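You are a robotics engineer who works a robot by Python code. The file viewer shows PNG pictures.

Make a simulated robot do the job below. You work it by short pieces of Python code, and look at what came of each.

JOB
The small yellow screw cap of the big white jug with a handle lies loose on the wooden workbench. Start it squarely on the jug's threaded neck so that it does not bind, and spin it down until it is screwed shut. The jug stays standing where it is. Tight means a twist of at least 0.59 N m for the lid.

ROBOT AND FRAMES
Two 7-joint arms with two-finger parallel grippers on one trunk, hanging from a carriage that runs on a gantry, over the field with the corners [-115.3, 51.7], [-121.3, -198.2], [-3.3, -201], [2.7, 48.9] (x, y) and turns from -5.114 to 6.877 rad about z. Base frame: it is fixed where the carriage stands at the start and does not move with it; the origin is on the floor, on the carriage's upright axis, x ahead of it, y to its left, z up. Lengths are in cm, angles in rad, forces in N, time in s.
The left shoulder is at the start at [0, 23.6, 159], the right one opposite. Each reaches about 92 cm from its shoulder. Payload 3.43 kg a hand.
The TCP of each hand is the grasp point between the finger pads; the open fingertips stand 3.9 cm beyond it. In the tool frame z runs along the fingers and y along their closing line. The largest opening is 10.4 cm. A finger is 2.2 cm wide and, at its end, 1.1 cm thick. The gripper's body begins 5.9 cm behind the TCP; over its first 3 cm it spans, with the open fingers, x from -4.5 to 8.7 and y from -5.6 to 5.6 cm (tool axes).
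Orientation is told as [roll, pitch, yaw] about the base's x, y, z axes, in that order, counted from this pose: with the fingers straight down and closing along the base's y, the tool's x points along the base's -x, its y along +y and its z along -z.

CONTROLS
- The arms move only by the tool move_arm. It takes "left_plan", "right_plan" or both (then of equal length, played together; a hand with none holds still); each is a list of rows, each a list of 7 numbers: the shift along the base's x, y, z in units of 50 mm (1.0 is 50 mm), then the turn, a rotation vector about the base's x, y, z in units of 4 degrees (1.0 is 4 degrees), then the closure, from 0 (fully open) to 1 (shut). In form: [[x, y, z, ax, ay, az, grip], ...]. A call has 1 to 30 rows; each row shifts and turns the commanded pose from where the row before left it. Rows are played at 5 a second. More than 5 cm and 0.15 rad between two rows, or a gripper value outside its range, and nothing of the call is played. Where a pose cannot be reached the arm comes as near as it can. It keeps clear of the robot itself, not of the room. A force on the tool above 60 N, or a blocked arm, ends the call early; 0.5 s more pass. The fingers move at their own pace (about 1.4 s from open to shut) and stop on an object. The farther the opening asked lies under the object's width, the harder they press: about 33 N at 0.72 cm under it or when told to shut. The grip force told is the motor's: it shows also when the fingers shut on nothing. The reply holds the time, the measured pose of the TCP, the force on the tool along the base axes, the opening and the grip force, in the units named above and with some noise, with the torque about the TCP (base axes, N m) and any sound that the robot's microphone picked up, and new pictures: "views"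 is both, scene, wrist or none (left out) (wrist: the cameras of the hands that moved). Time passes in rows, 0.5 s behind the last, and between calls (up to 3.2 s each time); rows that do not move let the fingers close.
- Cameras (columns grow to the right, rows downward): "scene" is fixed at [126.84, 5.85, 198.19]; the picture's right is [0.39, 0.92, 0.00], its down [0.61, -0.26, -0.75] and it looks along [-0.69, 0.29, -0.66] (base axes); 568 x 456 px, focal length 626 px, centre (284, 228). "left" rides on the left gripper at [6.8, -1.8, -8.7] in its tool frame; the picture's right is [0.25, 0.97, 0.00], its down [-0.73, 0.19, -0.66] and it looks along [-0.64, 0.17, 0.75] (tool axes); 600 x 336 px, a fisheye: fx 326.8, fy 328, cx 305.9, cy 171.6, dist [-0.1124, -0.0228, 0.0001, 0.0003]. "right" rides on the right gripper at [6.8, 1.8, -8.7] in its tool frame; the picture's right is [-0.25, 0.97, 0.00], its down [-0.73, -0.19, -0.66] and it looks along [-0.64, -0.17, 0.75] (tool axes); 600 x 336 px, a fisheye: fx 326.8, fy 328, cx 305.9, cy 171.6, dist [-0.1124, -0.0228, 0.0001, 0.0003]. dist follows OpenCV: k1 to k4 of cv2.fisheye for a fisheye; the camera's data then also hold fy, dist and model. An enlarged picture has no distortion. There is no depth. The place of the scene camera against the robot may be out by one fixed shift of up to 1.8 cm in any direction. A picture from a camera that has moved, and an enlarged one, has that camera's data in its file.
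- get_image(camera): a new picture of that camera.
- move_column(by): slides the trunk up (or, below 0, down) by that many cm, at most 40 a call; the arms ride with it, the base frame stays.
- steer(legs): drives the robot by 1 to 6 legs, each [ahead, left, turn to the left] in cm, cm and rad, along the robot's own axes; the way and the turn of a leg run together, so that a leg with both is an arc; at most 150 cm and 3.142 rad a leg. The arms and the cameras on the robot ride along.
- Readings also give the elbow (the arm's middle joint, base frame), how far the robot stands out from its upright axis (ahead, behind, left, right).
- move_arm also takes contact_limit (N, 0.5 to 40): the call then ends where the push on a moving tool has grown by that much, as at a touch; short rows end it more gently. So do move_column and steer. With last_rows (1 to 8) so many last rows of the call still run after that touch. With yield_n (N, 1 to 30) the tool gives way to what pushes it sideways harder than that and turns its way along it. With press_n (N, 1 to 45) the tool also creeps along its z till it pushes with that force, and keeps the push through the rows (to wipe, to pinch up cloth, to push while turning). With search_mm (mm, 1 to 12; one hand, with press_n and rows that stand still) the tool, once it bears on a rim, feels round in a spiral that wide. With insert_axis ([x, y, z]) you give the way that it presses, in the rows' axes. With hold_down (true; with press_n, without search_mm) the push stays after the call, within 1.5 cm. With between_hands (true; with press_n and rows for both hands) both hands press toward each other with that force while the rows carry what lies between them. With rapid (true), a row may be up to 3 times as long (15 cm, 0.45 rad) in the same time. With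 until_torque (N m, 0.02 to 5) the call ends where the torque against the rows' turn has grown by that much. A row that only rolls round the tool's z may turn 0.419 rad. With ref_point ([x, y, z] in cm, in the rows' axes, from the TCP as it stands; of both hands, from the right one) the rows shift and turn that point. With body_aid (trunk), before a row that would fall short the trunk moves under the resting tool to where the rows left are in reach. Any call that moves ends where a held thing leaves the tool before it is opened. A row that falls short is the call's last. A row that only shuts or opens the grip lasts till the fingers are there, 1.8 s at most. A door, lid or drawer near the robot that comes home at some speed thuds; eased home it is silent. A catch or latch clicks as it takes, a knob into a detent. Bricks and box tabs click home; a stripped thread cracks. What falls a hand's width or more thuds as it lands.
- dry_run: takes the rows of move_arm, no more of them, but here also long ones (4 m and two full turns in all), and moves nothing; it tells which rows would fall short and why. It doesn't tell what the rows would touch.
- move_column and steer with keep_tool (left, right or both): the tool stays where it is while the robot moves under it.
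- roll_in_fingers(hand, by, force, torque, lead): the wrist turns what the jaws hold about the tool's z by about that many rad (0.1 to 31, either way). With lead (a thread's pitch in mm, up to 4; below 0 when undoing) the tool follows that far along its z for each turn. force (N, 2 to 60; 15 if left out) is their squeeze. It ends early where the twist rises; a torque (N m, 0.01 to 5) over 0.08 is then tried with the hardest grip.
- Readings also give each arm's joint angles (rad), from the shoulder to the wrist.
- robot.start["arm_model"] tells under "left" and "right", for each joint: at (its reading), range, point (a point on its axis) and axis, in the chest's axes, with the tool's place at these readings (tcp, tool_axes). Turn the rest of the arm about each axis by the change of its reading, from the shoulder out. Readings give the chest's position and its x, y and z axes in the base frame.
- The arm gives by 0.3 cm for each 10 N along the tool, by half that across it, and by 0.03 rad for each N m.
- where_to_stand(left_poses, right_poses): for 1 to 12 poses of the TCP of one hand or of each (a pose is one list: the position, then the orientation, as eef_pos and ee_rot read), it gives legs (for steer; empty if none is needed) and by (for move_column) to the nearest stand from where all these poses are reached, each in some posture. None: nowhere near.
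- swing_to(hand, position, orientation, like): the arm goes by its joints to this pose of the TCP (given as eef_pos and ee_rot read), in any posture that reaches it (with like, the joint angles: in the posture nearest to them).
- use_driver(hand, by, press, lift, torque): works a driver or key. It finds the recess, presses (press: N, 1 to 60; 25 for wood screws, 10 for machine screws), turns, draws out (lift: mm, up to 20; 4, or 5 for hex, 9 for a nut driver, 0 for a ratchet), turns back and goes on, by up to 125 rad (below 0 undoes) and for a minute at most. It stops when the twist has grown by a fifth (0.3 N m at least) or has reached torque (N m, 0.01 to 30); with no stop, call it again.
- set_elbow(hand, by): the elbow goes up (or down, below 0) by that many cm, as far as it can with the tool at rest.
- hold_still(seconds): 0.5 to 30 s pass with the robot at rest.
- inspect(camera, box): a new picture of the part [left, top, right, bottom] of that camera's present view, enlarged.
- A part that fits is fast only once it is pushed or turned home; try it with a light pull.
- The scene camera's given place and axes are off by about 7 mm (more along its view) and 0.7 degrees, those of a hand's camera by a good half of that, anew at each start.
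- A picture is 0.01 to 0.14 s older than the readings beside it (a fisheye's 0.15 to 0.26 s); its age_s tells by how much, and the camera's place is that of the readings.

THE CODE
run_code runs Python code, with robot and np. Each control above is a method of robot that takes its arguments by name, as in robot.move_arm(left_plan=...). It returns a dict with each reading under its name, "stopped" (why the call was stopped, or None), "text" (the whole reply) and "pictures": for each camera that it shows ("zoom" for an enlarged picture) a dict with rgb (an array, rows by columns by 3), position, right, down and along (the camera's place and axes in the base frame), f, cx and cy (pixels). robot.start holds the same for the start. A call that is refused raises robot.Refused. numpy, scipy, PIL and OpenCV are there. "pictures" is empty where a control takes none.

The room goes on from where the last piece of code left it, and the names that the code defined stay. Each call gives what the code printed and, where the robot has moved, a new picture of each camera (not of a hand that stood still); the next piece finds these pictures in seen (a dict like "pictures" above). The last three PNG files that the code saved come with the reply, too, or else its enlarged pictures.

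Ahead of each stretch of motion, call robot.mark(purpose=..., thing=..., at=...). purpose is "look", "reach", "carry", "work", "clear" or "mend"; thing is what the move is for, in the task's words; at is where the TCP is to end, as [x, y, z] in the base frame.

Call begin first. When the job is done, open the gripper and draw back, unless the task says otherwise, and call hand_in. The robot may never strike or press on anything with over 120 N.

Request:
begin()

```text
The code runs in /workdir/runs/start0.
t: 0.0
left_eef_pos: [30.43, 36.68, 100.02]
left_ee_rot: [0.002, 0.002, 0.001]
left_contact_force: [-0.6, -0.5, 0.1]
left_ft_torque: [0.01, 0.0, 0.01]
left_grip_width: 10.36
left_grip_force: 0.1
left_joint angles: [0.405, -0.377, 0.251, 1.639, 0.574, -1.829, 0.171]
left_elbow: [-3.82, 21.81, 127.28]
right_eef_pos: [54.88, 1.53, 130.95]
right_ee_rot: [0.0, -0.001, -0.001]
right_contact_force: [0.2, 0.4, -0.6]
right_ft_torque: [-0.02, -0.01, -0.03]
right_grip_width: 10.42
right_grip_force: 0.1
right_joint angles: [-0.431, 0.855, -0.169, 1.368, 1.873, 2.833, 2.304]
right_elbow: [23.05, -12.96, 138.24]
trunk travel left (down, up): [-60.3, 3.7]
robot x, y, heading: [0.24, -0.25, 0.002]
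stands out: [61.3, 13.7, 43.3, 33.0]
chest position: [0.03, -0.05, 158.96]
chest axes: [[1.0, 0.0, 0.0], [0.0, 1.0, 0.0], [0.0, 0.0, 1.0]]
at 0 s; pictures: scene, right, left
```

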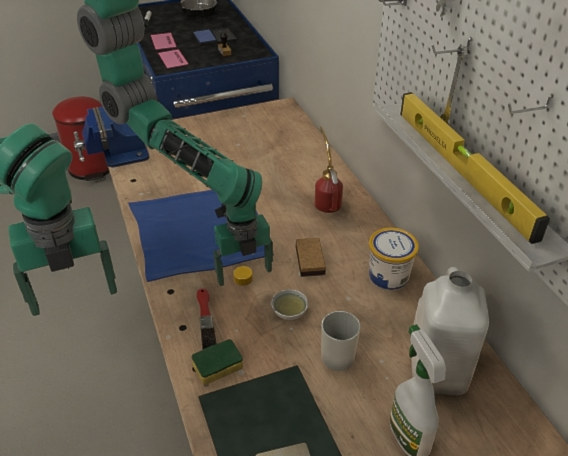

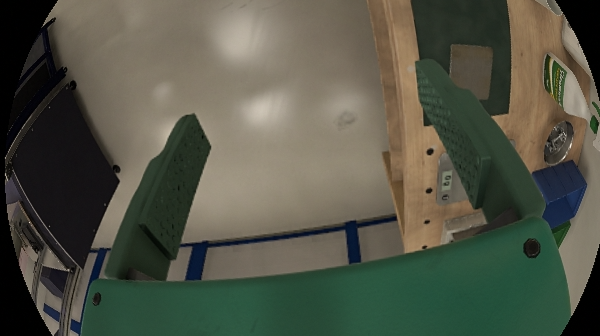

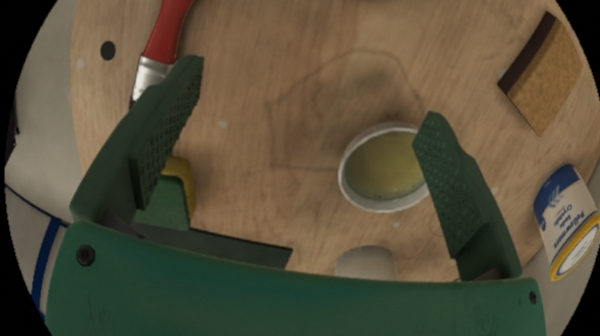

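```python
import numpy as np, cv2
from PIL import Image
print(robot.start.keys())
for k,v in robot.start['pictures'].items():
    print(k,{a:(b if a!='rgb' else b.shape) for a,b in v.items()})
print(robot.start['arm_model'])
z1=robot.inspect(camera='scene',box=[400,250,520,410]); 
z2=robot.inspect(camera='scene',box=[205,235,295,305]);
z3=robot.inspect(camera='scene',box=[425,250,495,306]);
for z in (z1,z2,z3):
    print({a:(b if a!='rgb' else b.shape) for a,b in z['pictures']['zoom'].items()})
```

```text
dict_keys(['stopped', 'text', 't', 'left_eef_pos', 'left_ee_rot', 'left_contact_force', 'left_ft_torque', 'left_grip_width', 'left_grip_force', 'left_joint angles', 'left_elbow', 'right_eef_pos', 'right_ee_rot', 'right_contact_force', 'right_ft_torque', 'right_grip_width', 'right_grip_force', 'right_joint angles', 'right_elbow', 'trunk travel left (down, up)', 'robot x, y, heading', 'stands out', 'chest position', 'chest axes', 'pictures', 'arm_model'])
scene {'position': array([126.84,   5.85, 198.19]), 'right': array([0.3883, 0.9215, 0.    ]), 'down': array([ 0.6076, -0.256 , -0.7518]), 'along': array([-0.6928,  0.2919, -0.6594]), 'f': 626.4, 'cx': 284.0, 'cy': 228.0, 'age_s': 0.069, 'rgb': (456, 568, 3)}
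right {'position': array([ 48.13,   3.42, 139.62]), 'right': array([2.537e-01, 9.673e-01, 4.000e-04]), 'down': array([ 0.7283, -0.1913,  0.658 ]), 'along': array([ 0.6366, -0.1667, -0.753 ]), 'f': 326.8, 'cx': 305.9, 'cy': 171.6, 'fy': 328.0, 'dist': array([-1.124e-01, -2.280e-02,  1.000e-04,  3.000e-04]), 'model': 'fisheye', 'age_s': 0.155, 'rgb': (336, 600, 3)}
left {'position': array([ 23.71,  34.83, 108.73]), 'right': array([-2.521e-01,  9.678e-01,  9.000e-04]), 'down': array([0.7293, 0.1893, 0.6575]), 'along': array([ 0.6361,  0.1663, -0.7535]), 'f': 326.8, 'cx': 305.9, 'cy': 171.6, 'fy': 328.0, 'dist': array([-1.124e-01, -2.280e-02,  1.000e-04,  3.000e-04]), 'model': 'fisheye', 'age_s': 0.224, 'rgb': (336, 600, 3)}
{'left': {'at': [0.40457, -0.37734, 0.25063, 1.63956, 0.57491, -1.8298, 0.17174], 'range': [[-1.8675, 1.8675], [-1.15192, 2.16421], [-0.45379, 1.65806], [0.03491, 2.56563], [-2.86234, 2.86234], [-2.86234, 2.86234], [-3.00197, 3.00197]], 'point': [[0.0, 23.59, 10.28], [0.0, 23.59, 0.0], [-5.48, 21.25, -15.03], [-3.93, 21.91, -31.54], [6.93, 26.56, -35.99], [30.43, 36.62, -37.47], [30.43, 36.63, -44.47]], 'axis': [[0.0, 0.0, 1.0], [0.3936, -0.9193, 0.0], [0.3936, -0.9193, 0.0], [0.3936, -0.9193, 0.0], [-0.9178, -0.3929, 0.0578], [-0.148, -0.8539, 0.499], [0.0003, -0.0015, 1.0]], 'slides': [False, False, False, False, False, False, False], 'tcp': [30.42, 36.65, -58.92], 'tool_axes': [[-1.0, 0.0002, 0.0003], [0.0002, 1.0, 0.0015], [-0.0003, 0.0015, -1.0]]}, 'right': {'at': [-0.43057, 0.85486, -0.16947, 1.36851, 1.87239, 2.83302, 2.30296], 'range': [[-1.8675, 1.8675], [-1.15192, 2.16421], [-0.45379, 1.65806], [0.03491, 2.56563], [-2.86234, 2.86234], [-2.86234, 2.86234], [-3.00197, 3.00197]], 'point': [[0.0, -23.59, 10.28], [0.0, -23.59, 0.0], [11.09, -18.5, -10.61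], [23.03, -13.01, -20.76], [34.31, -7.83, -18.48], [54.92, 1.63, -6.59], [54.92, 1.63, -13.59]], 'axis': [[0.0, 0.0, -1.0], [0.4174, -0.9087, 0.0], [0.4174, -0.9087, 0.0], [0.4174, -0.9087, 0.0], [0.8048, 0.3696, 0.4644], [0.6441, 0.5789, -0.4999], [0.0002, 0.0002, -1.0]], 'slides': [False, False, False, False, False, False, False], 'tcp': [54.92, 1.64, -28.04], 'tool_axes': [[-1.0, 0.0001, -0.0002], [0.0001, 1.0, 0.0002], [0.0002, 0.0002, -1.0]]}}
{'position': array([126.84,   5.85, 198.19]), 'right': array([0.3883, 0.9215, 0.    ]), 'down': array([ 0.6076, -0.256 , -0.7518]), 'along': array([-0.6928,  0.2919, -0.6594]), 'f': 1785.3, 'cx': -217.6, 'cy': -62.7, 'age_s': 0.069, 'rgb': (456, 568, 3)}
{'position': array([126.84,   5.85, 198.19]), 'right': array([0.3883, 0.9215, 0.    ]), 'down': array([ 0.6076, -0.256 , -0.7518]), 'along': array([-0.6928,  0.2919, -0.6594]), 'f': 3953.4, 'cx': 498.6, 'cy': -37.1, 'age_s': 0.069, 'rgb': (456, 568, 3)}
{'position': array([126.84,   5.85, 198.19]), 'right': array([0.3883, 0.9215, 0.    ]), 'down': array([ 0.6076, -0.256 , -0.7518]), 'along': array([-0.6928,  0.2919, -0.6594]), 'f': 5083.0, 'cx': -1144.1, 'cy': -177.7, 'age_s': 0.069, 'rgb': (456, 568, 3)}
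at 0 s; pictures: 002_zoom.png, 003_zoom.png, 004_zoom.png
```

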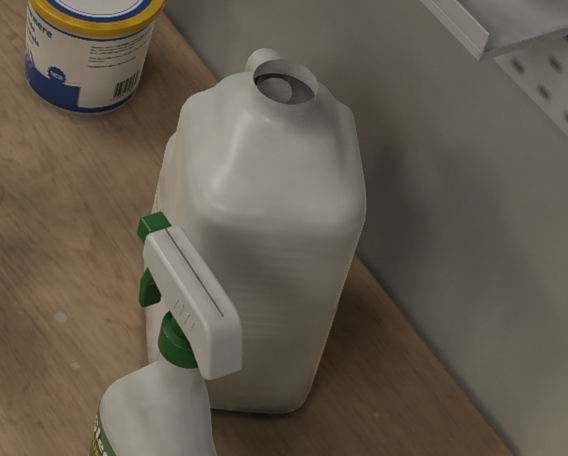

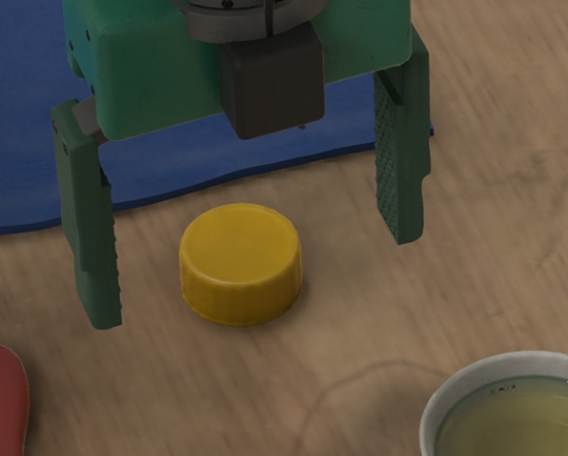

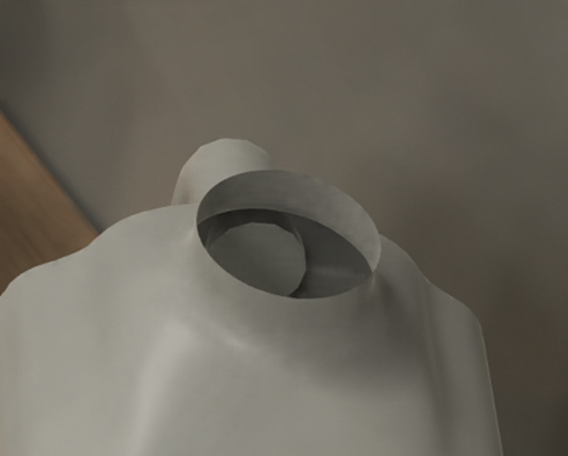

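```python
def ray(cam,u,v):
    if cam.get('model')=='fisheye':
        K=np.array([[cam['f'],0,cam['cx']],[0,cam['fy'],cam['cy']],[0,0,1.]])
        p=cv2.fisheye.undistortPoints(np.array([[[u,v]]],float),K,np.array(cam['dist'],float))[0,0]
    else:
        p=[(u-cam['cx'])/cam['f'],(v-cam['cy'])/cam.get('fy',cam['f'])]
    d=p[0]*np.array(cam['right'])+p[1]*np.array(cam['down'])+np.array(cam['along'])
    return np.array(cam['position'],float),d/np.linalg.norm(d)
def proj(cam,P):
    P=np.atleast_2d(P)-np.array(cam['position'])
    X=np.stack([P@np.array(cam['right']),P@np.array(cam['down']),P@np.array(cam['along'])],1)
    if cam.get('model')=='fisheye':
        r=np.hypot(X[:,0],X[:,1]); th=np.arctan2(r,X[:,2]); k=cam['dist']
        td=th*(1+k[0]*th**2+k[1]*th**4+k[2]*th**6+k[3]*th**8)
        return np.stack([cam['cx']+cam['f']*td*X[:,0]/r,cam['cy']+cam['fy']*td*X[:,1]/r],1)
    return np.stack([cam['cx']+cam['f']*X[:,0]/X[:,2],cam['cy']+cam.get('fy',cam['f'])*X[:,1]/X[:,2]],1)
def tri(*rays):
    A=np.zeros((3,3));b=np.zeros(3)
    for o,d in rays:
        M=np.eye(3)-np.outer(d,d);A+=M;b+=M@o
    P=np.linalg.solve(A,b)
    return P,[float(np.linalg.norm(np.cross(P-o,d))) for o,d in rays]
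def onz(cam,u,v,z):
    o,d=ray(cam,u,v);return o+d*(z-o[2])/d[2]
np.set_printoptions(precision=3,suppress=True)
S=robot.start['pictures']['scene'];L=robot.start['pictures']['left'];R=robot.start['pictures']['right']
print('hole',tri(ray(S,170.5,291.5),ray(L,108,50)))
print('bowl',tri(ray(S,289.5,303),ray(L,388,166)))
for n,c in (('S',S),('L',L),('R',R)):
    Image.fromarray(c['rgb']).resize((c['rgb'].shape[1]*2,c['rgb'].shape[0]*2),Image.LANCZOS).save(n+'.png')
```

```text
hole (array([29.407, 22.002, 93.763]), [2.7278111778269927, 2.7278111778270056])
bowl (array([37.546, 44.957, 89.735]), [0.12179722723404758, 0.12179722723404761])
at 0 s; pictures: S.png, L.png, R.png
```

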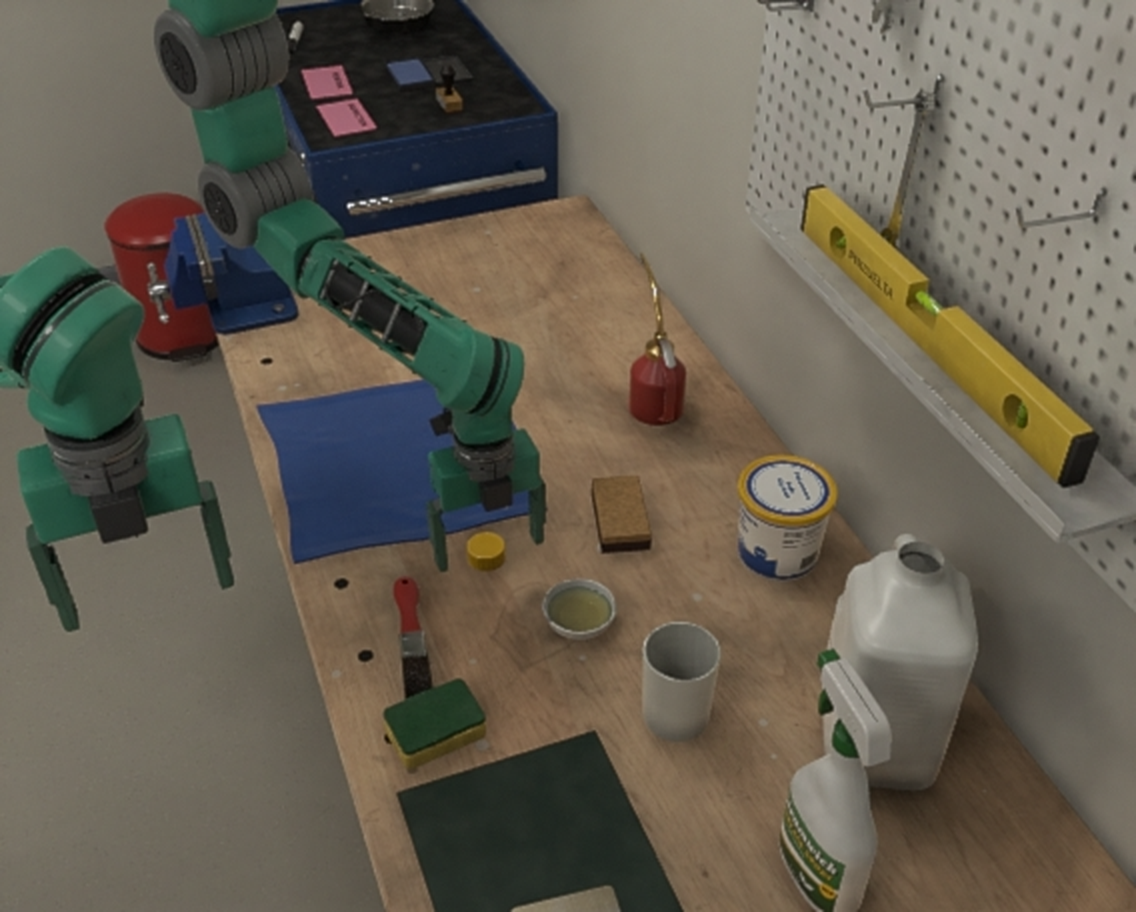

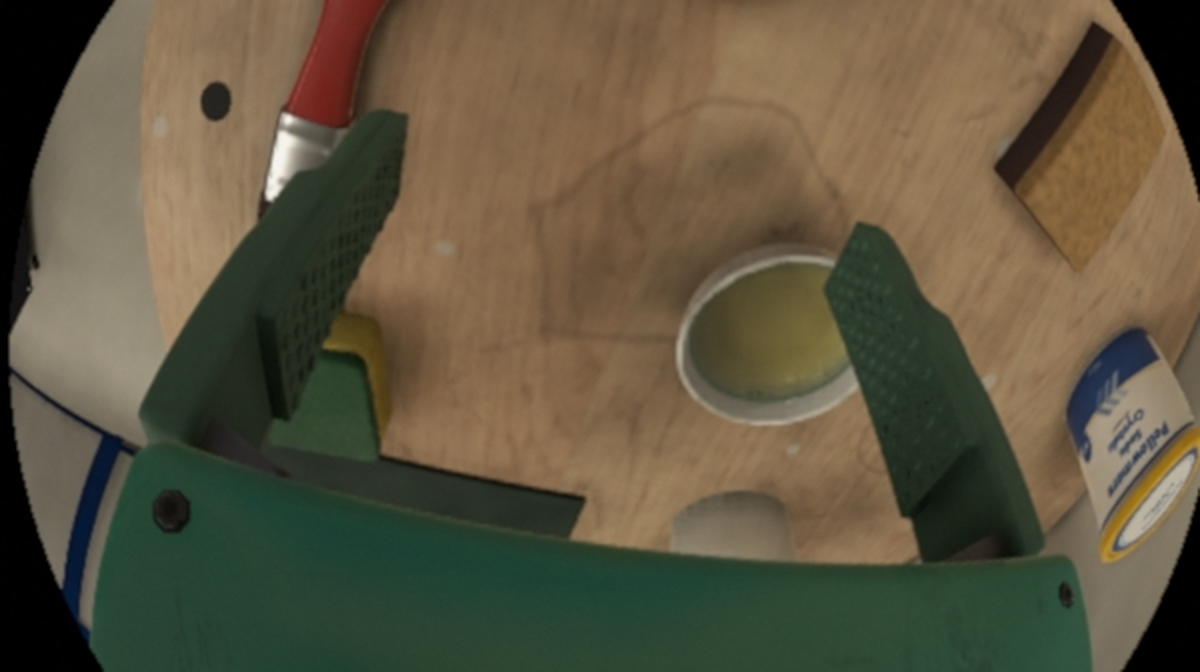

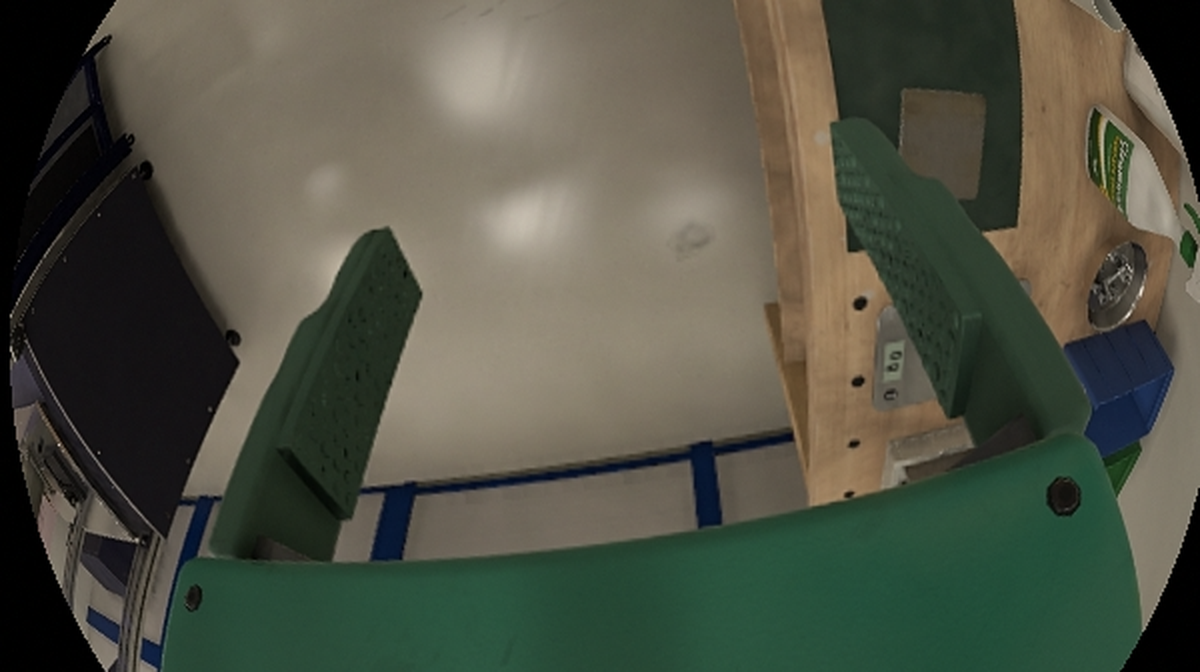

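```python
print('hole',tri(ray(S,182.5,327.8),ray(L,108,50.5)))
print('mat corner',tri(ray(S,298,366),ray(L,293,248.5)))
print('block corner low',tri(ray(S,300.5,276.5),ray(L,497.5,84)))
print('block corner top',tri(ray(S,325.5,269.5),ray(L,539,135)))
print('stain',tri(ray(S,262,335.5),ray(L,272,166.5)))
print('spot',tri(ray(S,311.5,336),ray(L,396,225)))
for n in ('left','right'):
    p=np.array(robot.start[n+'_eef_pos'])
    print(n,proj(S,[p+[0,-5.75,-3.9],p+[0,5.75,-3.9]]))
Z1=z1['pictures']['zoom'];Z2=z2['pictures']['zoom'];Z3=z3['pictures']['zoom']
p=np.array(robot.start['left_eef_pos'])
print(proj(Z2,[p+[1.1,-5.2,-3.9],p+[1.1,-6.3,-3.9],p+[1.1,5.2,-3.9],p+[1.1,6.3,-3.9]]))
z4=robot.inspect(camera='scene',box=[0,220,130,325]);Z4=z4['pictures']['zoom']
p=np.array(robot.start['right_eef_pos'])
print(proj(Z4,[p+[1.1,-5.2,-3.9],p+[1.1,-6.3,-3.9],p+[1.1,5.2,-3.9],p+[1.1,6.3,-3.9]]))
z5=robot.inspect(camera='right',box=[500,0,600,150]);Z5=z5['pictures']['zoom']
z6=robot.inspect(camera='scene',box=[300,200,568,456]);Z6=z6['pictures']['zoom']
```

```text
hole (array([33.135, 20.418, 87.288]), [0.1039036207364536, 0.10390362073643866])
mat corner (array([52.918, 40.611, 87.459]), [0.37173764752604943, 0.37173764752605337])
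block corner low (array([28.254, 52.149, 87.353]), [0.5273011586735076, 0.5273011586734749])
block corner top (array([30.066, 58.044, 89.595]), [0.795605652358044, 0.7956056523580378])
stain (array([42.039, 36.406, 87.164]), [0.18927572959332384, 0.18927572959333802])
spot (array([45.808, 48.264, 87.593]), [1.9413922648706616, 1.9413922648706652])
left [[220.55  279.988]
 [267.872 266.045]]
right [[ 35.497 310.373]
 [112.388 288.551]]
[[122.656 307.225]
 [ 93.274 315.936]
 [393.969 226.79 ]
 [421.997 218.48 ]]
[[174.425 410.156]
 [141.081 419.7  ]
 [478.679 323.069]
 [509.741 314.178]]
at 0 s; pictures: 005_zoom.png, 006_zoom.png, 007_zoom.png
```

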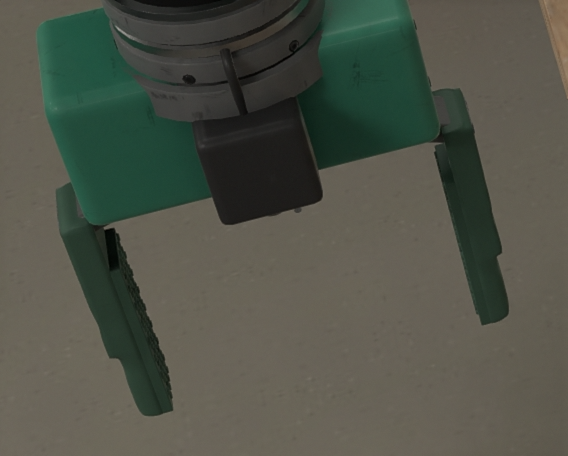

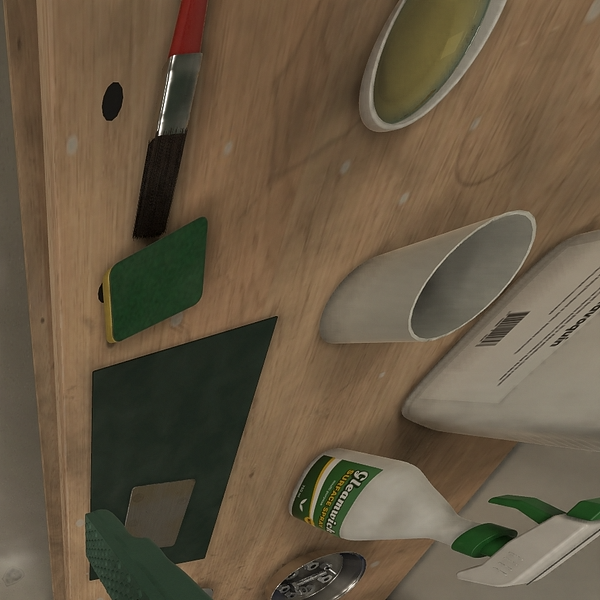

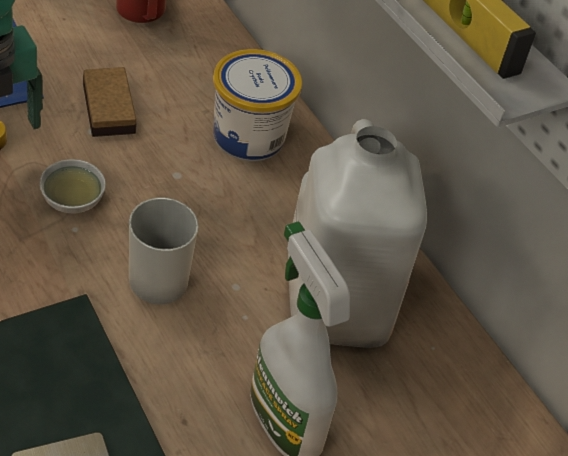

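```python
print('cap',onz(Z2,240,243,89.2), onz(Z2,180,250,89.2),onz(Z2,300,238,89.2))
for z in (108,110,112,114,116): print('neck',z,onz(Z3,288,234,z))
for uv in ((213,408),(298,412),(150,360)): print('jug base',onz(Z1,*uv,87.3))
print('wall',onz(S,293,99,87.3),onz(S,568,442,87.3),'front',onz(S,109,170,87.3),onz(S,192,455,87.3))
a=robot.inspect(camera='left',box=[300,0,440,30]);A=a['pictures']['zoom']
b=robot.inspect(camera='right',box=[560,0,600,110]);B=b['pictures']['zoom']
c=robot.inspect(camera='left',box=[520,230,600,336]);C=c['pictures']['zoom']
for z in (A,B,C):
    print({a:(b if a!='rgb' else b.shape) for a,b in z.items()})
```

```text
cap [23.587 38.499 89.2  ] [23.044 36.234 89.2  ] [24.234 40.734 89.2  ]
neck 108 [ 59.953  72.312 108.   ]
neck 110 [ 61.436  70.838 110.   ]
neck 112 [ 62.919  69.364 112.   ]
neck 114 [ 64.403  67.891 114.   ]
neck 116 [ 65.886  66.417 116.   ]
jug base [70.084 63.604 87.3  ]
jug base [72.756 69.078 87.3  ]
jug base [64.736 61.603 87.3  ]
wall [-51.689  84.497  87.3  ] [89.422 81.157 87.3  ] front [-34.392  16.785  87.3  ] [63.812 13.441 87.3  ]
{'position': array([ 23.71,  34.83, 108.73]), 'right': array([-0.252,  0.968,  0.001]), 'down': array([0.729, 0.189, 0.657]), 'along': array([ 0.636,  0.166, -0.753]), 'f': 1090.9, 'cx': 22.3, 'cy': 926.0, 'age_s': 0.224, 'rgb': (600, 600, 3)}
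{'position': array([ 48.13,   3.42, 139.62]), 'right': array([0.254, 0.967, 0.   ]), 'down': array([ 0.728, -0.191,  0.658]), 'along': array([ 0.637, -0.167, -0.753]), 'f': 323.8, 'cx': -94.6, 'cy': 694.3, 'age_s': 0.155, 'rgb': (600, 600, 3)}
{'position': array([ 23.71,  34.83, 108.73]), 'right': array([-0.252,  0.968,  0.001]), 'down': array([0.729, 0.189, 0.657]), 'along': array([ 0.636,  0.166, -0.753]), 'f': 313.9, 'cx': -73.4, 'cy': -73.4, 'age_s': 0.224, 'rgb': (600, 600, 3)}
at 0 s; pictures: 008_zoom.png, 009_zoom.png, 010_zoom.png
```

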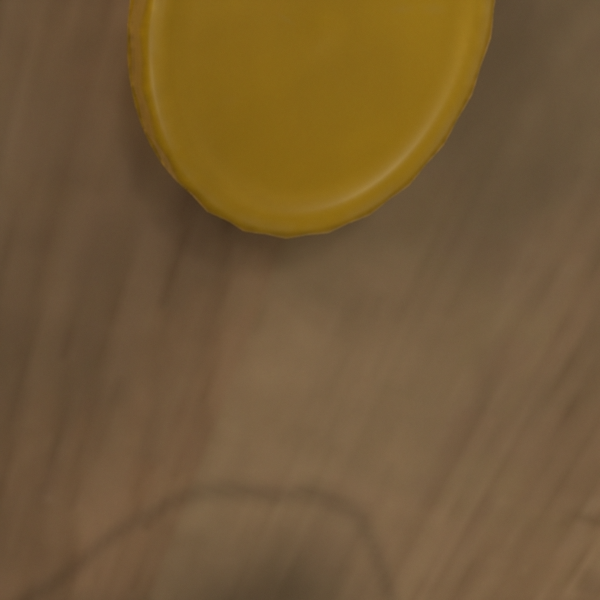

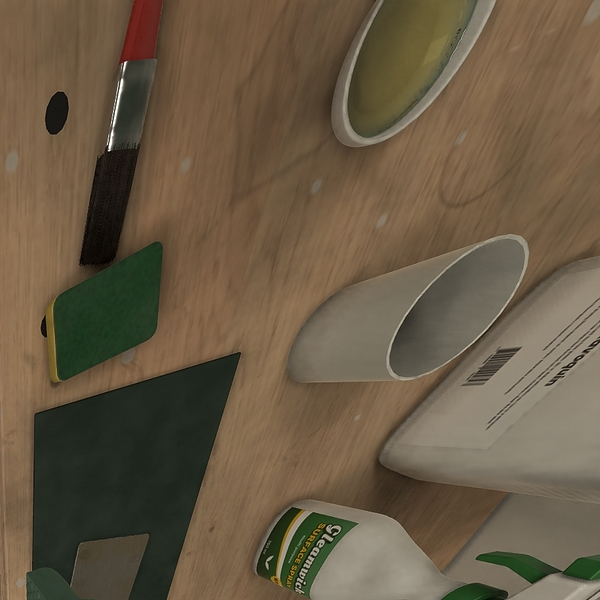

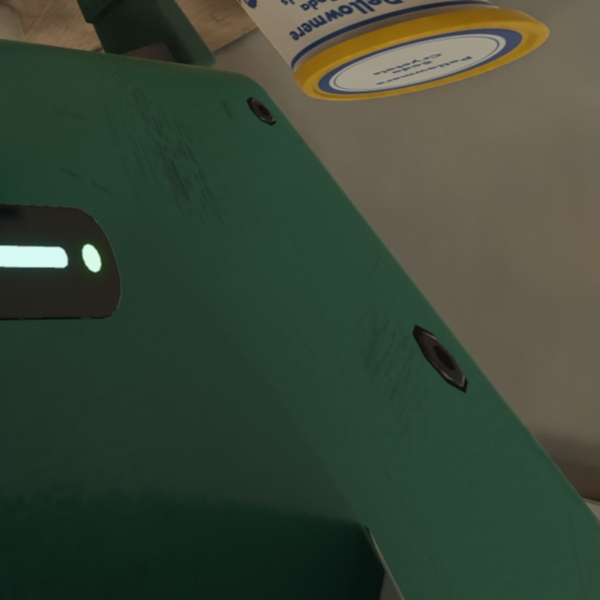

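```python
d=robot.inspect(camera='scene',box=[355,70,455,150]);D=d['pictures']['zoom']
e=robot.inspect(camera='scene',box=[468,200,568,310]);E=e['pictures']['zoom']
f=robot.inspect(camera='scene',box=[400,262,500,342]);F=f['pictures']['zoom']
def onwall(cam,u,v,off):
    o,d=ray(cam,u,v); n=np.array([0.0237,1,0]); c=83.3-off
    return o+d*(c-n@o)/(n@d)
for off in (0,2,6,8,10,12): print(off,onwall(S,373,105,off),onwall(S,531,270,off),onwall(S,568,305,off))
for uv in ((380,462),(400,480),(500,492),(420,405),(450,370)): print('jug base R',onz(B,*uv,87.3))
print('mat corner',onz(B,241,352,87.4),'hole',onz(B,57,112,87.3), 'wall',onz(B,505,497,87.3),onz(B,458,560,87.3))
print('cup top',tri(ray(B,458,307),ray(Z6,163,223)))
print('spray nozzle',tri(ray(Z5,595,500),ray(Z6,293,229)), tri(ray(Z5,460,577),ray(Z6,330,323)))
```

```text
0 [  3.038  83.228 114.486] [ 67.531  81.7   113.816] [ 77.557  81.462 114.374]
2 [  6.364  81.149 116.734] [ 69.124  79.662 116.083] [ 78.881  79.431 116.626]
6 [ 13.016  76.992 121.232] [ 72.311  75.586 120.617] [ 81.529  75.368 121.129]
8 [ 16.342  74.913 123.481] [ 73.905  73.548 122.884] [ 82.853  73.336 123.381]
10 [ 19.668  72.834 125.73 ] [ 75.498  71.511 125.15 ] [ 84.177  71.305 125.633]
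12 [ 22.994  70.755 127.978] [ 77.091  69.473 127.417] [ 85.501  69.274 127.885]
jug base R [68.894 62.741 87.3  ]
jug base R [72.007 66.732 87.3  ]
jug base R [77.248 81.182 87.3  ]
jug base R [63.319 63.596 87.3  ]
jug base R [60.507 64.654 87.3  ]
mat corner [52.805 40.852 87.4  ] hole [33.15 20.45 87.3 ] wall [78.193 82.412 87.3  ] [87.297 83.206 87.3  ]
cup top (array([53.652, 49.536, 97.8  ]), [0.32095956902992534, 0.3209595690299079])
spray nozzle (array([ 70.525,  54.149, 113.017]), [0.09970538972390126, 0.09970538972391303]) (array([ 79.915,  52.773, 110.711]), [0.2041416195875463, 0.2041416195875339])
at 0 s; pictures: 011_zoom.png, 012_zoom.png, 013_zoom.png
```

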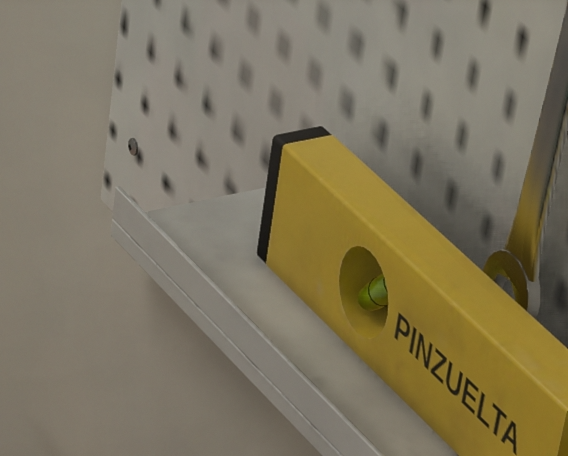

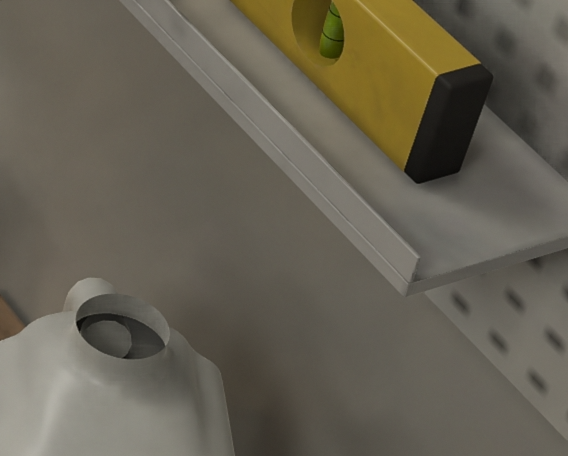

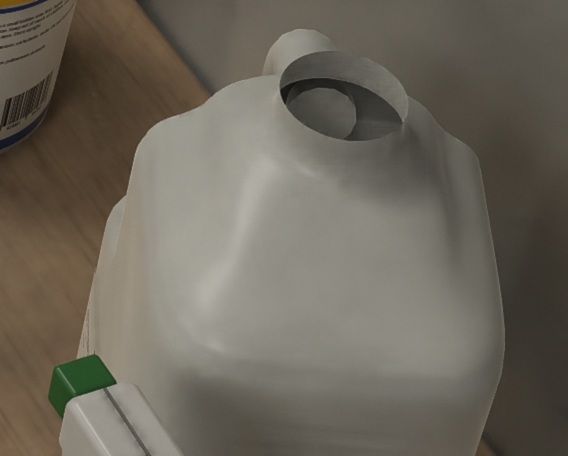

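```python
for off in (-0.5,0,0.5,1,2,3):
    p=onwall(E,487,105,off);q=onwall(E,567,204,off)
    z=(p[2]+q[2])/2
    print(off,p,q,'front',onz(E,411,283,z),'far',onz(D,112,222,z),'level',onz(E,418,183,z),onz(E,459,172,z),onz(D,262,262,z))
# circle fits
from scipy.optimize import least_squares
def circ(c,r,n=90):
    t=np.linspace(0,2*np.pi,n,endpoint=False)
    return np.stack([c[0]+r*np.cos(t),c[1]+r*np.sin(t),np.full(n,c[2])],1)
def overlay(cam,sets,name,s=2):
    im=cv2.resize(np.ascontiguousarray(cam['rgb']),None,fx=s,fy=s,interpolation=cv2.INTER_CUBIC)
    cols=[(255,0,0),(0,255,255),(255,0,255),(0,255,0),(0,0,255)]
    for i,P in enumerate(sets):
        for u,v in proj(cam,P):
            if abs(u)<5000 and abs(v)<5000: cv2.circle(im,(int(round(u*s)),int(round(v*s))),1,cols[i%5],-1)
    Image.fromarray(im).save(name)
for z in (112,114,116):
    pts=np.array([onz(Z3,*uv,z) for uv in ((196,215),(205,193),(230,175),(270,169),(320,180),(360,206),(380,240),(376,270),(350,292),(310,299),(260,290),(215,260))])
    r=least_squares(lambda x:np.hypot(pts[:,0]-x[0],pts[:,1]-x[1])-x[2],[63,69,2]);print(z,r.x,r.fun)
overlay(Z3,[circ([r.x[0],r.x[1],116],r.x[2])],'o1.png')
c=onz(Z2,240,244,89.8)
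overlay(Z2,[circ(c,2.35),circ(c-[0,0,2.5],2.35)],'o2.png')
overlay(A,[circ(c,2.35),circ(c-[0,0,2.5],2.35)],'o3.png');print(c)
```

```text
-0.5 [ 67.341  82.204 124.729] [ 72.844  82.074 123.686] front [ 74.448  72.493 124.208] far [ 19.125  73.743 124.208] level [ 69.777  76.681 124.208] [ 69.898  78.727 124.208] [ 24.128  77.719 124.208]
0 [ 67.738  81.695 125.219] [ 73.204  81.565 124.183] front [ 74.798  72.048 124.701] far [ 19.843  73.29  124.701] level [ 70.158  76.208 124.701] [ 70.278  78.24  124.701] [ 24.814  77.239 124.701]
0.5 [ 68.135  81.185 125.709] [ 73.564  81.057 124.68 ] front [ 75.147  71.604 125.195] far [ 20.562  72.837 125.195] level [ 70.539  75.736 125.195] [ 70.658  77.754 125.195] [ 25.499  76.76  125.195]
1 [ 68.532  80.676 126.199] [ 73.924  80.548 125.177] front [ 75.497  71.159 125.688] far [ 21.281  72.384 125.688] level [ 70.919  75.263 125.688] [ 71.037  77.268 125.688] [ 26.184  76.28  125.688]
2 [ 69.326  79.657 127.179] [ 74.645  79.531 126.171] front [ 76.196  70.27  126.675] far [ 22.718  71.478 126.675] level [ 71.681  74.318 126.675] [ 71.797  76.296 126.675] [ 27.555  75.321 126.675]
3 [ 70.12   78.638 128.16 ] [ 75.365  78.514 127.166] front [ 76.895  69.381 127.663] far [ 24.155  70.572 127.663] level [ 72.442  73.373 127.663] [ 72.557  75.323 127.663] [ 28.925  74.362 127.663]
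112 [62.901 69.38   2.127] [ 0.008  0.023  0.034  0.003 -0.033 -0.033 -0.002  0.033  0.035 -0.007
 -0.019 -0.042]
114 [64.384 67.906  2.078] [ 0.008  0.023  0.033  0.002 -0.033 -0.032 -0.002  0.032  0.034 -0.007
 -0.019 -0.041]
116 [65.868 66.432  2.029] [ 0.008  0.022  0.033  0.002 -0.032 -0.032 -0.002  0.031  0.033 -0.006
 -0.018 -0.04 ]
[24.206 38.301 89.8  ]
at 0 s; pictures: o1.png, o2.png, o3.png
```

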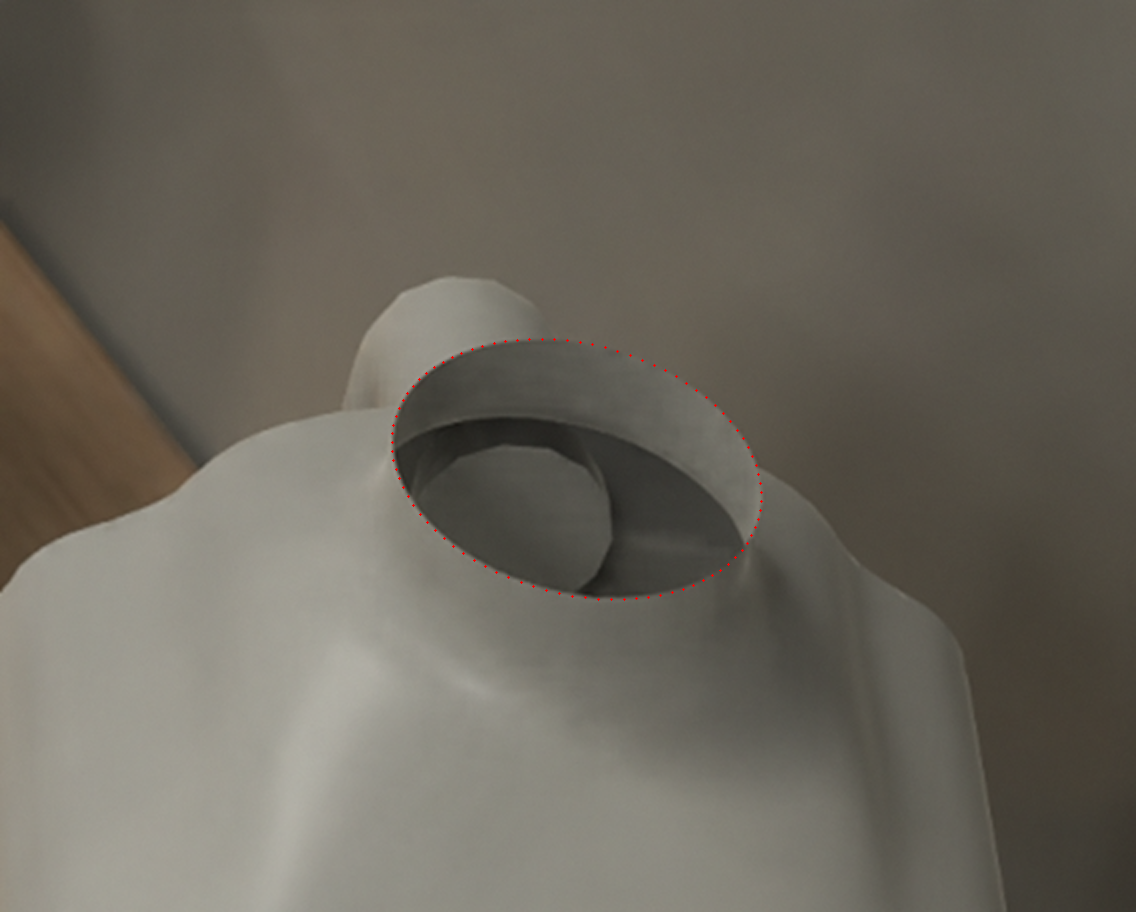

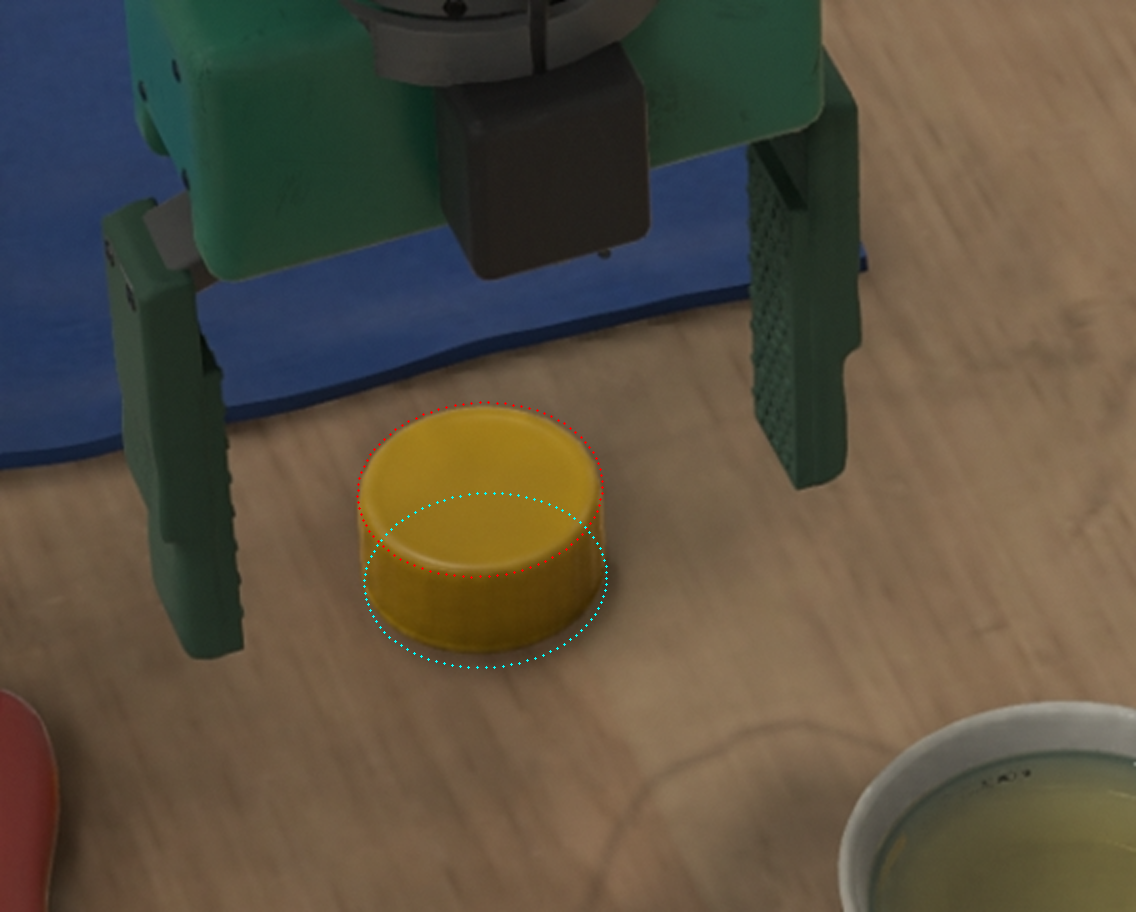

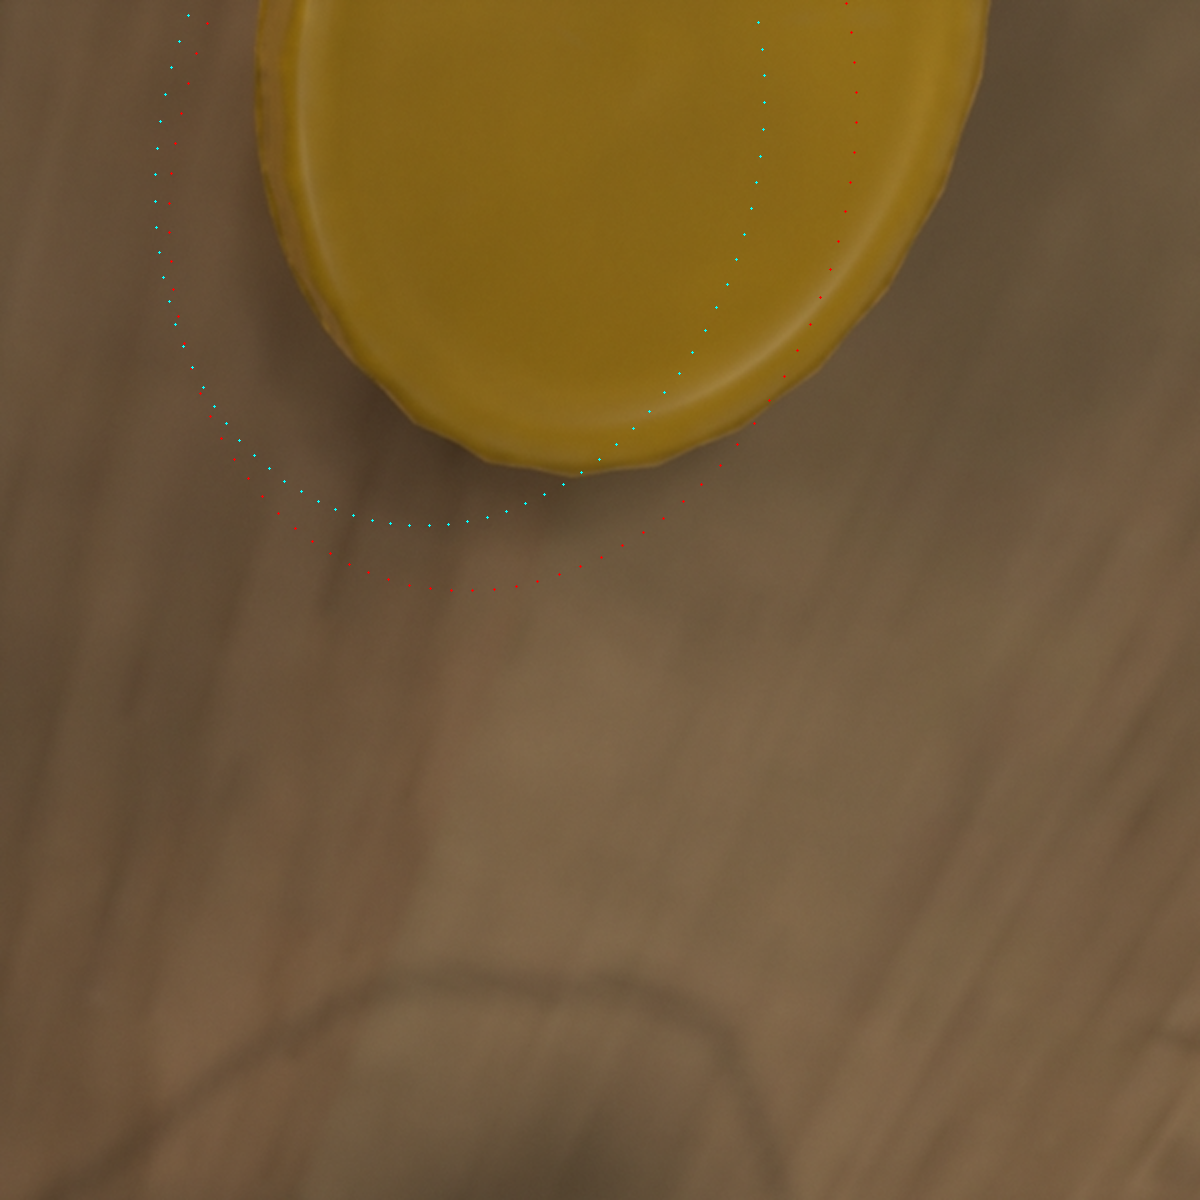

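```python
from scipy.spatial.transform import Rotation as Rot
AM=robot.start['arm_model']
R0=np.diag([-1.,1,-1])
def rpy2R(r): return Rot.from_euler('xyz',r).as_matrix()@R0
def R2rpy(M): return Rot.from_matrix(M@R0.T).as_euler('xyz')
def fk(h,q):
    m=AM[h];Rm=np.eye(3);t=np.zeros(3);pts=[]
    for i in range(7):
        p=np.array(m['point'][i]);a=np.array(m['axis'][i]);a=a/np.linalg.norm(a)
        pts.append(Rm@p+t)
        Ri=Rot.from_rotvec(a*(q[i]-m['at'][i])).as_matrix()
        t=t+Rm@(p-Ri@p);Rm=Rm@Ri
    return Rm@np.array(m['tcp'])+t,Rm@np.array(m['tool_axes']).T,np.array(pts)
def ik(h,P,M,chest,head,q0):
    Rc=Rot.from_euler('z',head).as_matrix();Pl=Rc.T@(np.array(P)-chest);Ml=Rc.T@M
    lo,hi=np.array(AM[h]['range']).T;q0=np.clip(q0,lo+1e-3,hi-1e-3)
    def res(q):
        p,Rr,_=fk(h,q);return np.r_[p-Pl,30*Rot.from_matrix(Rr@Ml.T).as_rotvec(),0.03*(q-q0)]
    r=least_squares(res,q0,bounds=(lo,hi))
    return r.x,np.linalg.norm(r.fun[:6]),(Rc@fk(h,r.x)[2].T).T+chest
def side(head,pitch,top=True):
    z=np.array([np.cos(head)*np.cos(pitch),np.sin(head)*np.cos(pitch),-np.sin(pitch)])
    x=np.array([0,0,1.])-z*z[2];x/=np.linalg.norm(x)
    if not top:x=-x
    return np.stack([x,np.cross(z,x),z],1)
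ql=np.array(robot.start['left_joint angles']);qr=np.array(robot.start['right_joint angles'])
for chest,head in (([2,38,150],0),([2,38,145],0),([2,40,145],0.1),([2,38,140],0)):
    print(chest,head)
    q,e_,p=ik('left',[65,67,119],rpy2R([0,0,np.pi/2]),np.array(chest),head,ql);print(' L',q,round(e_,2),p[3])
    for top in (True,False):
        q,e_,p=ik('right',[57,68,107],side(np.radians(60),np.radians(15),top),np.array(chest),head,np.array([.7,.8,0,.5,1.8,.5,0]));print(' R',top,q,round(e_,2),p[3])
print(robot.where_to_stand(left_poses=[[65,67,119,0,0,1.57]],right_poses=[[57,68,107]+list(R2rpy(side(np.radians(60),np.radians(15))))])['text'])
print(robot.where_to_stand(right_poses=[[65,67,119,0,0,1.57]],left_poses=[[56,70,107]+list(R2rpy(side(np.radians(0),np.radians(15))))])['text'])
print('hook',onwall(S,549,104,1),onz(S,511,112,onwall(S,549,104,1)[2]),onwall(S,466,48,1),onz(S,436,53,onwall(S,466,48,1)[2]))
```

```text
[2, 38, 150] 0
 L [ 0.086  0.634  0.535  0.669  0.86  -2.328  2.345] 0.0 [ 27.825  63.813 134.11 ]
 R True [-0.674  0.569  0.52   0.035  2.102 -0.457  1.14 ] 0.0 [ 21.365  29.882 132.206]
 R False [-0.674  0.654 -0.101  0.771  1.587 -0.418 -1.47 ] 0.0 [ 18.818  27.841 125.37 ]
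[2, 38, 145] 0
 L [ 0.086  0.644  0.707  0.539  0.926 -2.422  2.411] 0.0 [ 28.199  63.845 132.201]
 R True [-0.674  0.385  0.832  0.035  1.78  -0.419  1.465] 0.0 [ 19.613  28.482 127.922]
 R False [-0.674  0.51   0.072  0.905  1.212 -0.472 -1.038] 0.0 [ 17.564  26.84  119.434]
[2, 40, 145] 0.1
 L [-0.046  0.807  0.512  0.538  0.882 -2.361  2.399] 0.0 [ 27.866  65.001 133.421]
 R True [-0.571  0.16   1.075  0.035  1.729 -0.421  1.52 ] 0.0 [ 19.315  28.397 127.261]
 R False [-0.57   0.344  0.151  1.05   1.117 -0.509 -0.914] 0.0 [ 17.226  26.735 117.316]
[2, 38, 140] 0
 L [ 0.086  0.694  0.856  0.373  0.975 -2.487  2.46 ] 0.0 [ 28.487  63.87  130.998]
 R True [-0.674  0.282  1.042  0.035  1.5   -0.423  1.767] 0.0 [ 18.486  27.582 124.146]
 R False [-0.674  0.419  0.23   0.967  1.009 -0.556 -0.767] 0.0 [ 17.115  26.481 114.606]
legs: [[2.15, 39.26, 0.0], [0.0, 0.0, -0.262]]
by: -30.0
legs: [[2.39, 48.9, 0.0], [0.0, 0.0, 0.524]]
by: -20.0
hook [ 60.385  80.869 145.894] [ 60.024  73.535 145.894] [ 36.775  81.428 145.27 ] [ 36.358  74.981 145.27 ]
at 0 s; pictures: scene
```

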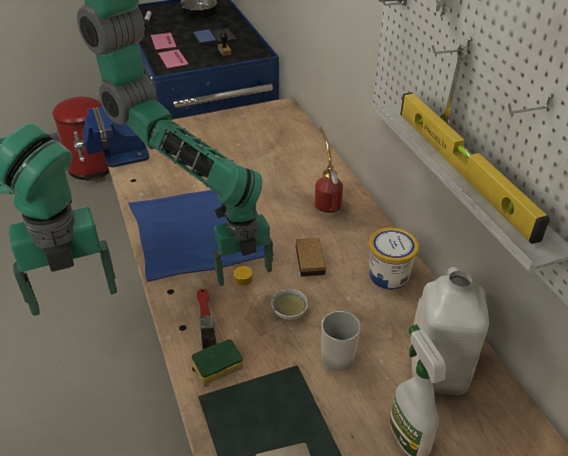

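```python
from scipy.spatial.transform import Slerp
from scipy.interpolate import CubicSpline
st=dict(robot.start)
def upd(r,show=True):
    global st
    st={**st,**r}
    if show: print(r['text'])
    return r
def pose(h): return np.array(st[h+'_eef_pos'],float),rpy2R(st[h+'_ee_rot'])
def rows(h,way,M1,g0,g1=None,n=None,vmax=3.5,wmax=0.12,start=None):
    """smooth rows through way points to orientation M1"""
    P0,M0=start if start else pose(h)
    if M1 is None:M1=M0
    if g1 is None:g1=g0
    W=np.vstack([P0,np.atleast_2d(way)]);s=np.r_[0,np.cumsum(np.linalg.norm(np.diff(W,axis=0),axis=1)+1e-6)]
    cs=CubicSpline(s/s[-1],W,bc_type='natural');rv=Rot.from_matrix(M1@M0.T).as_rotvec()
    if n is None:n=int(max(3,np.ceil(1.5*max(s[-1]*1.05/vmax,np.linalg.norm(rv)/wmax))))
    t=np.linspace(0,1,n+1);u=3*t**2-2*t**3;P=cs(u)
    return [list(map(float,np.r_[(P[i+1]-P[i])/5,np.degrees(rv*(u[i+1]-u[i]))/4,g0+(g1-g0)*u[i+1]])) for i in range(n)]
Mr=side(np.radians(68),np.radians(56),False)
pl=rows('right',[48,13,125],Mr,0,0)
print(len(pl));print(robot.dry_run(right_plan=pl)['text'])
q=qr
for P,M,ch in (([48,13,125],Mr,[0,0,159]),([50,51,113],Mr,[2,38,147]),([53,58,110],side(np.radians(62),np.radians(35),False),[2,38,147]),([57,68,107],side(np.radians(60),np.radians(25),False),[2,38,147])):
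    q,e_,p=ik('right',P,M,np.array(ch),0,q);print(q,round(e_,2),p[3],p[5])
def handcam(h,P,M,base=None):
    c=robot.start['pictures'][h];P0=np.array(robot.start[h+'_eef_pos']);M0=rpy2R(robot.start[h+'_ee_rot']);T=M@M0.T
    return {**c,'position':np.array(P)+T@(c['position']-P0),'right':T@c['right'],'down':T@c['down'],'along':T@c['along']}
cm=handcam('right',[48,13,125],Mr);print(cm['position'],proj(cm,[[65,67,115],[65,72,125],[75,72,125],[57,70,105],[65,62,87]]))
```

```text
17
right hand would fall short: row 16 (row 16: joint 5 at its end (1 is at the shoulder); short by 0.4 cm and 0.035 rad; another posture of the arm reaches the last pose; with body_aid the robot looks for a place from which the rows are in reach)
[-0.54   0.477 -0.227  1.782  2.862  1.884  1.969] 0.77 [ 12.915 -15.854 129.887] [ 43.285   2.328 143.272]
[-0.54   0.477 -0.228  1.782  2.862  1.884  1.969] 0.77 [ 14.915  22.146 117.887] [ 45.285  40.328 131.272]
[-0.723  0.428 -0.228  1.701  2.862  1.252  2.533] 8.01 [ 12.214  23.416 117.188] [ 39.846  47.771 125.873]
[-0.825  0.641 -0.227  1.164  2.862  0.558  3.002] 8.45 [ 15.296  28.804 120.728] [ 40.866  56.477 117.196]
[ 42.342   4.023 128.423] [[376.014 183.969]
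 [392.035 230.606]
 [352.023 239.125]
 [404.277 131.771]
 [340.497  61.888]]
at 0 s; pictures: scene
```

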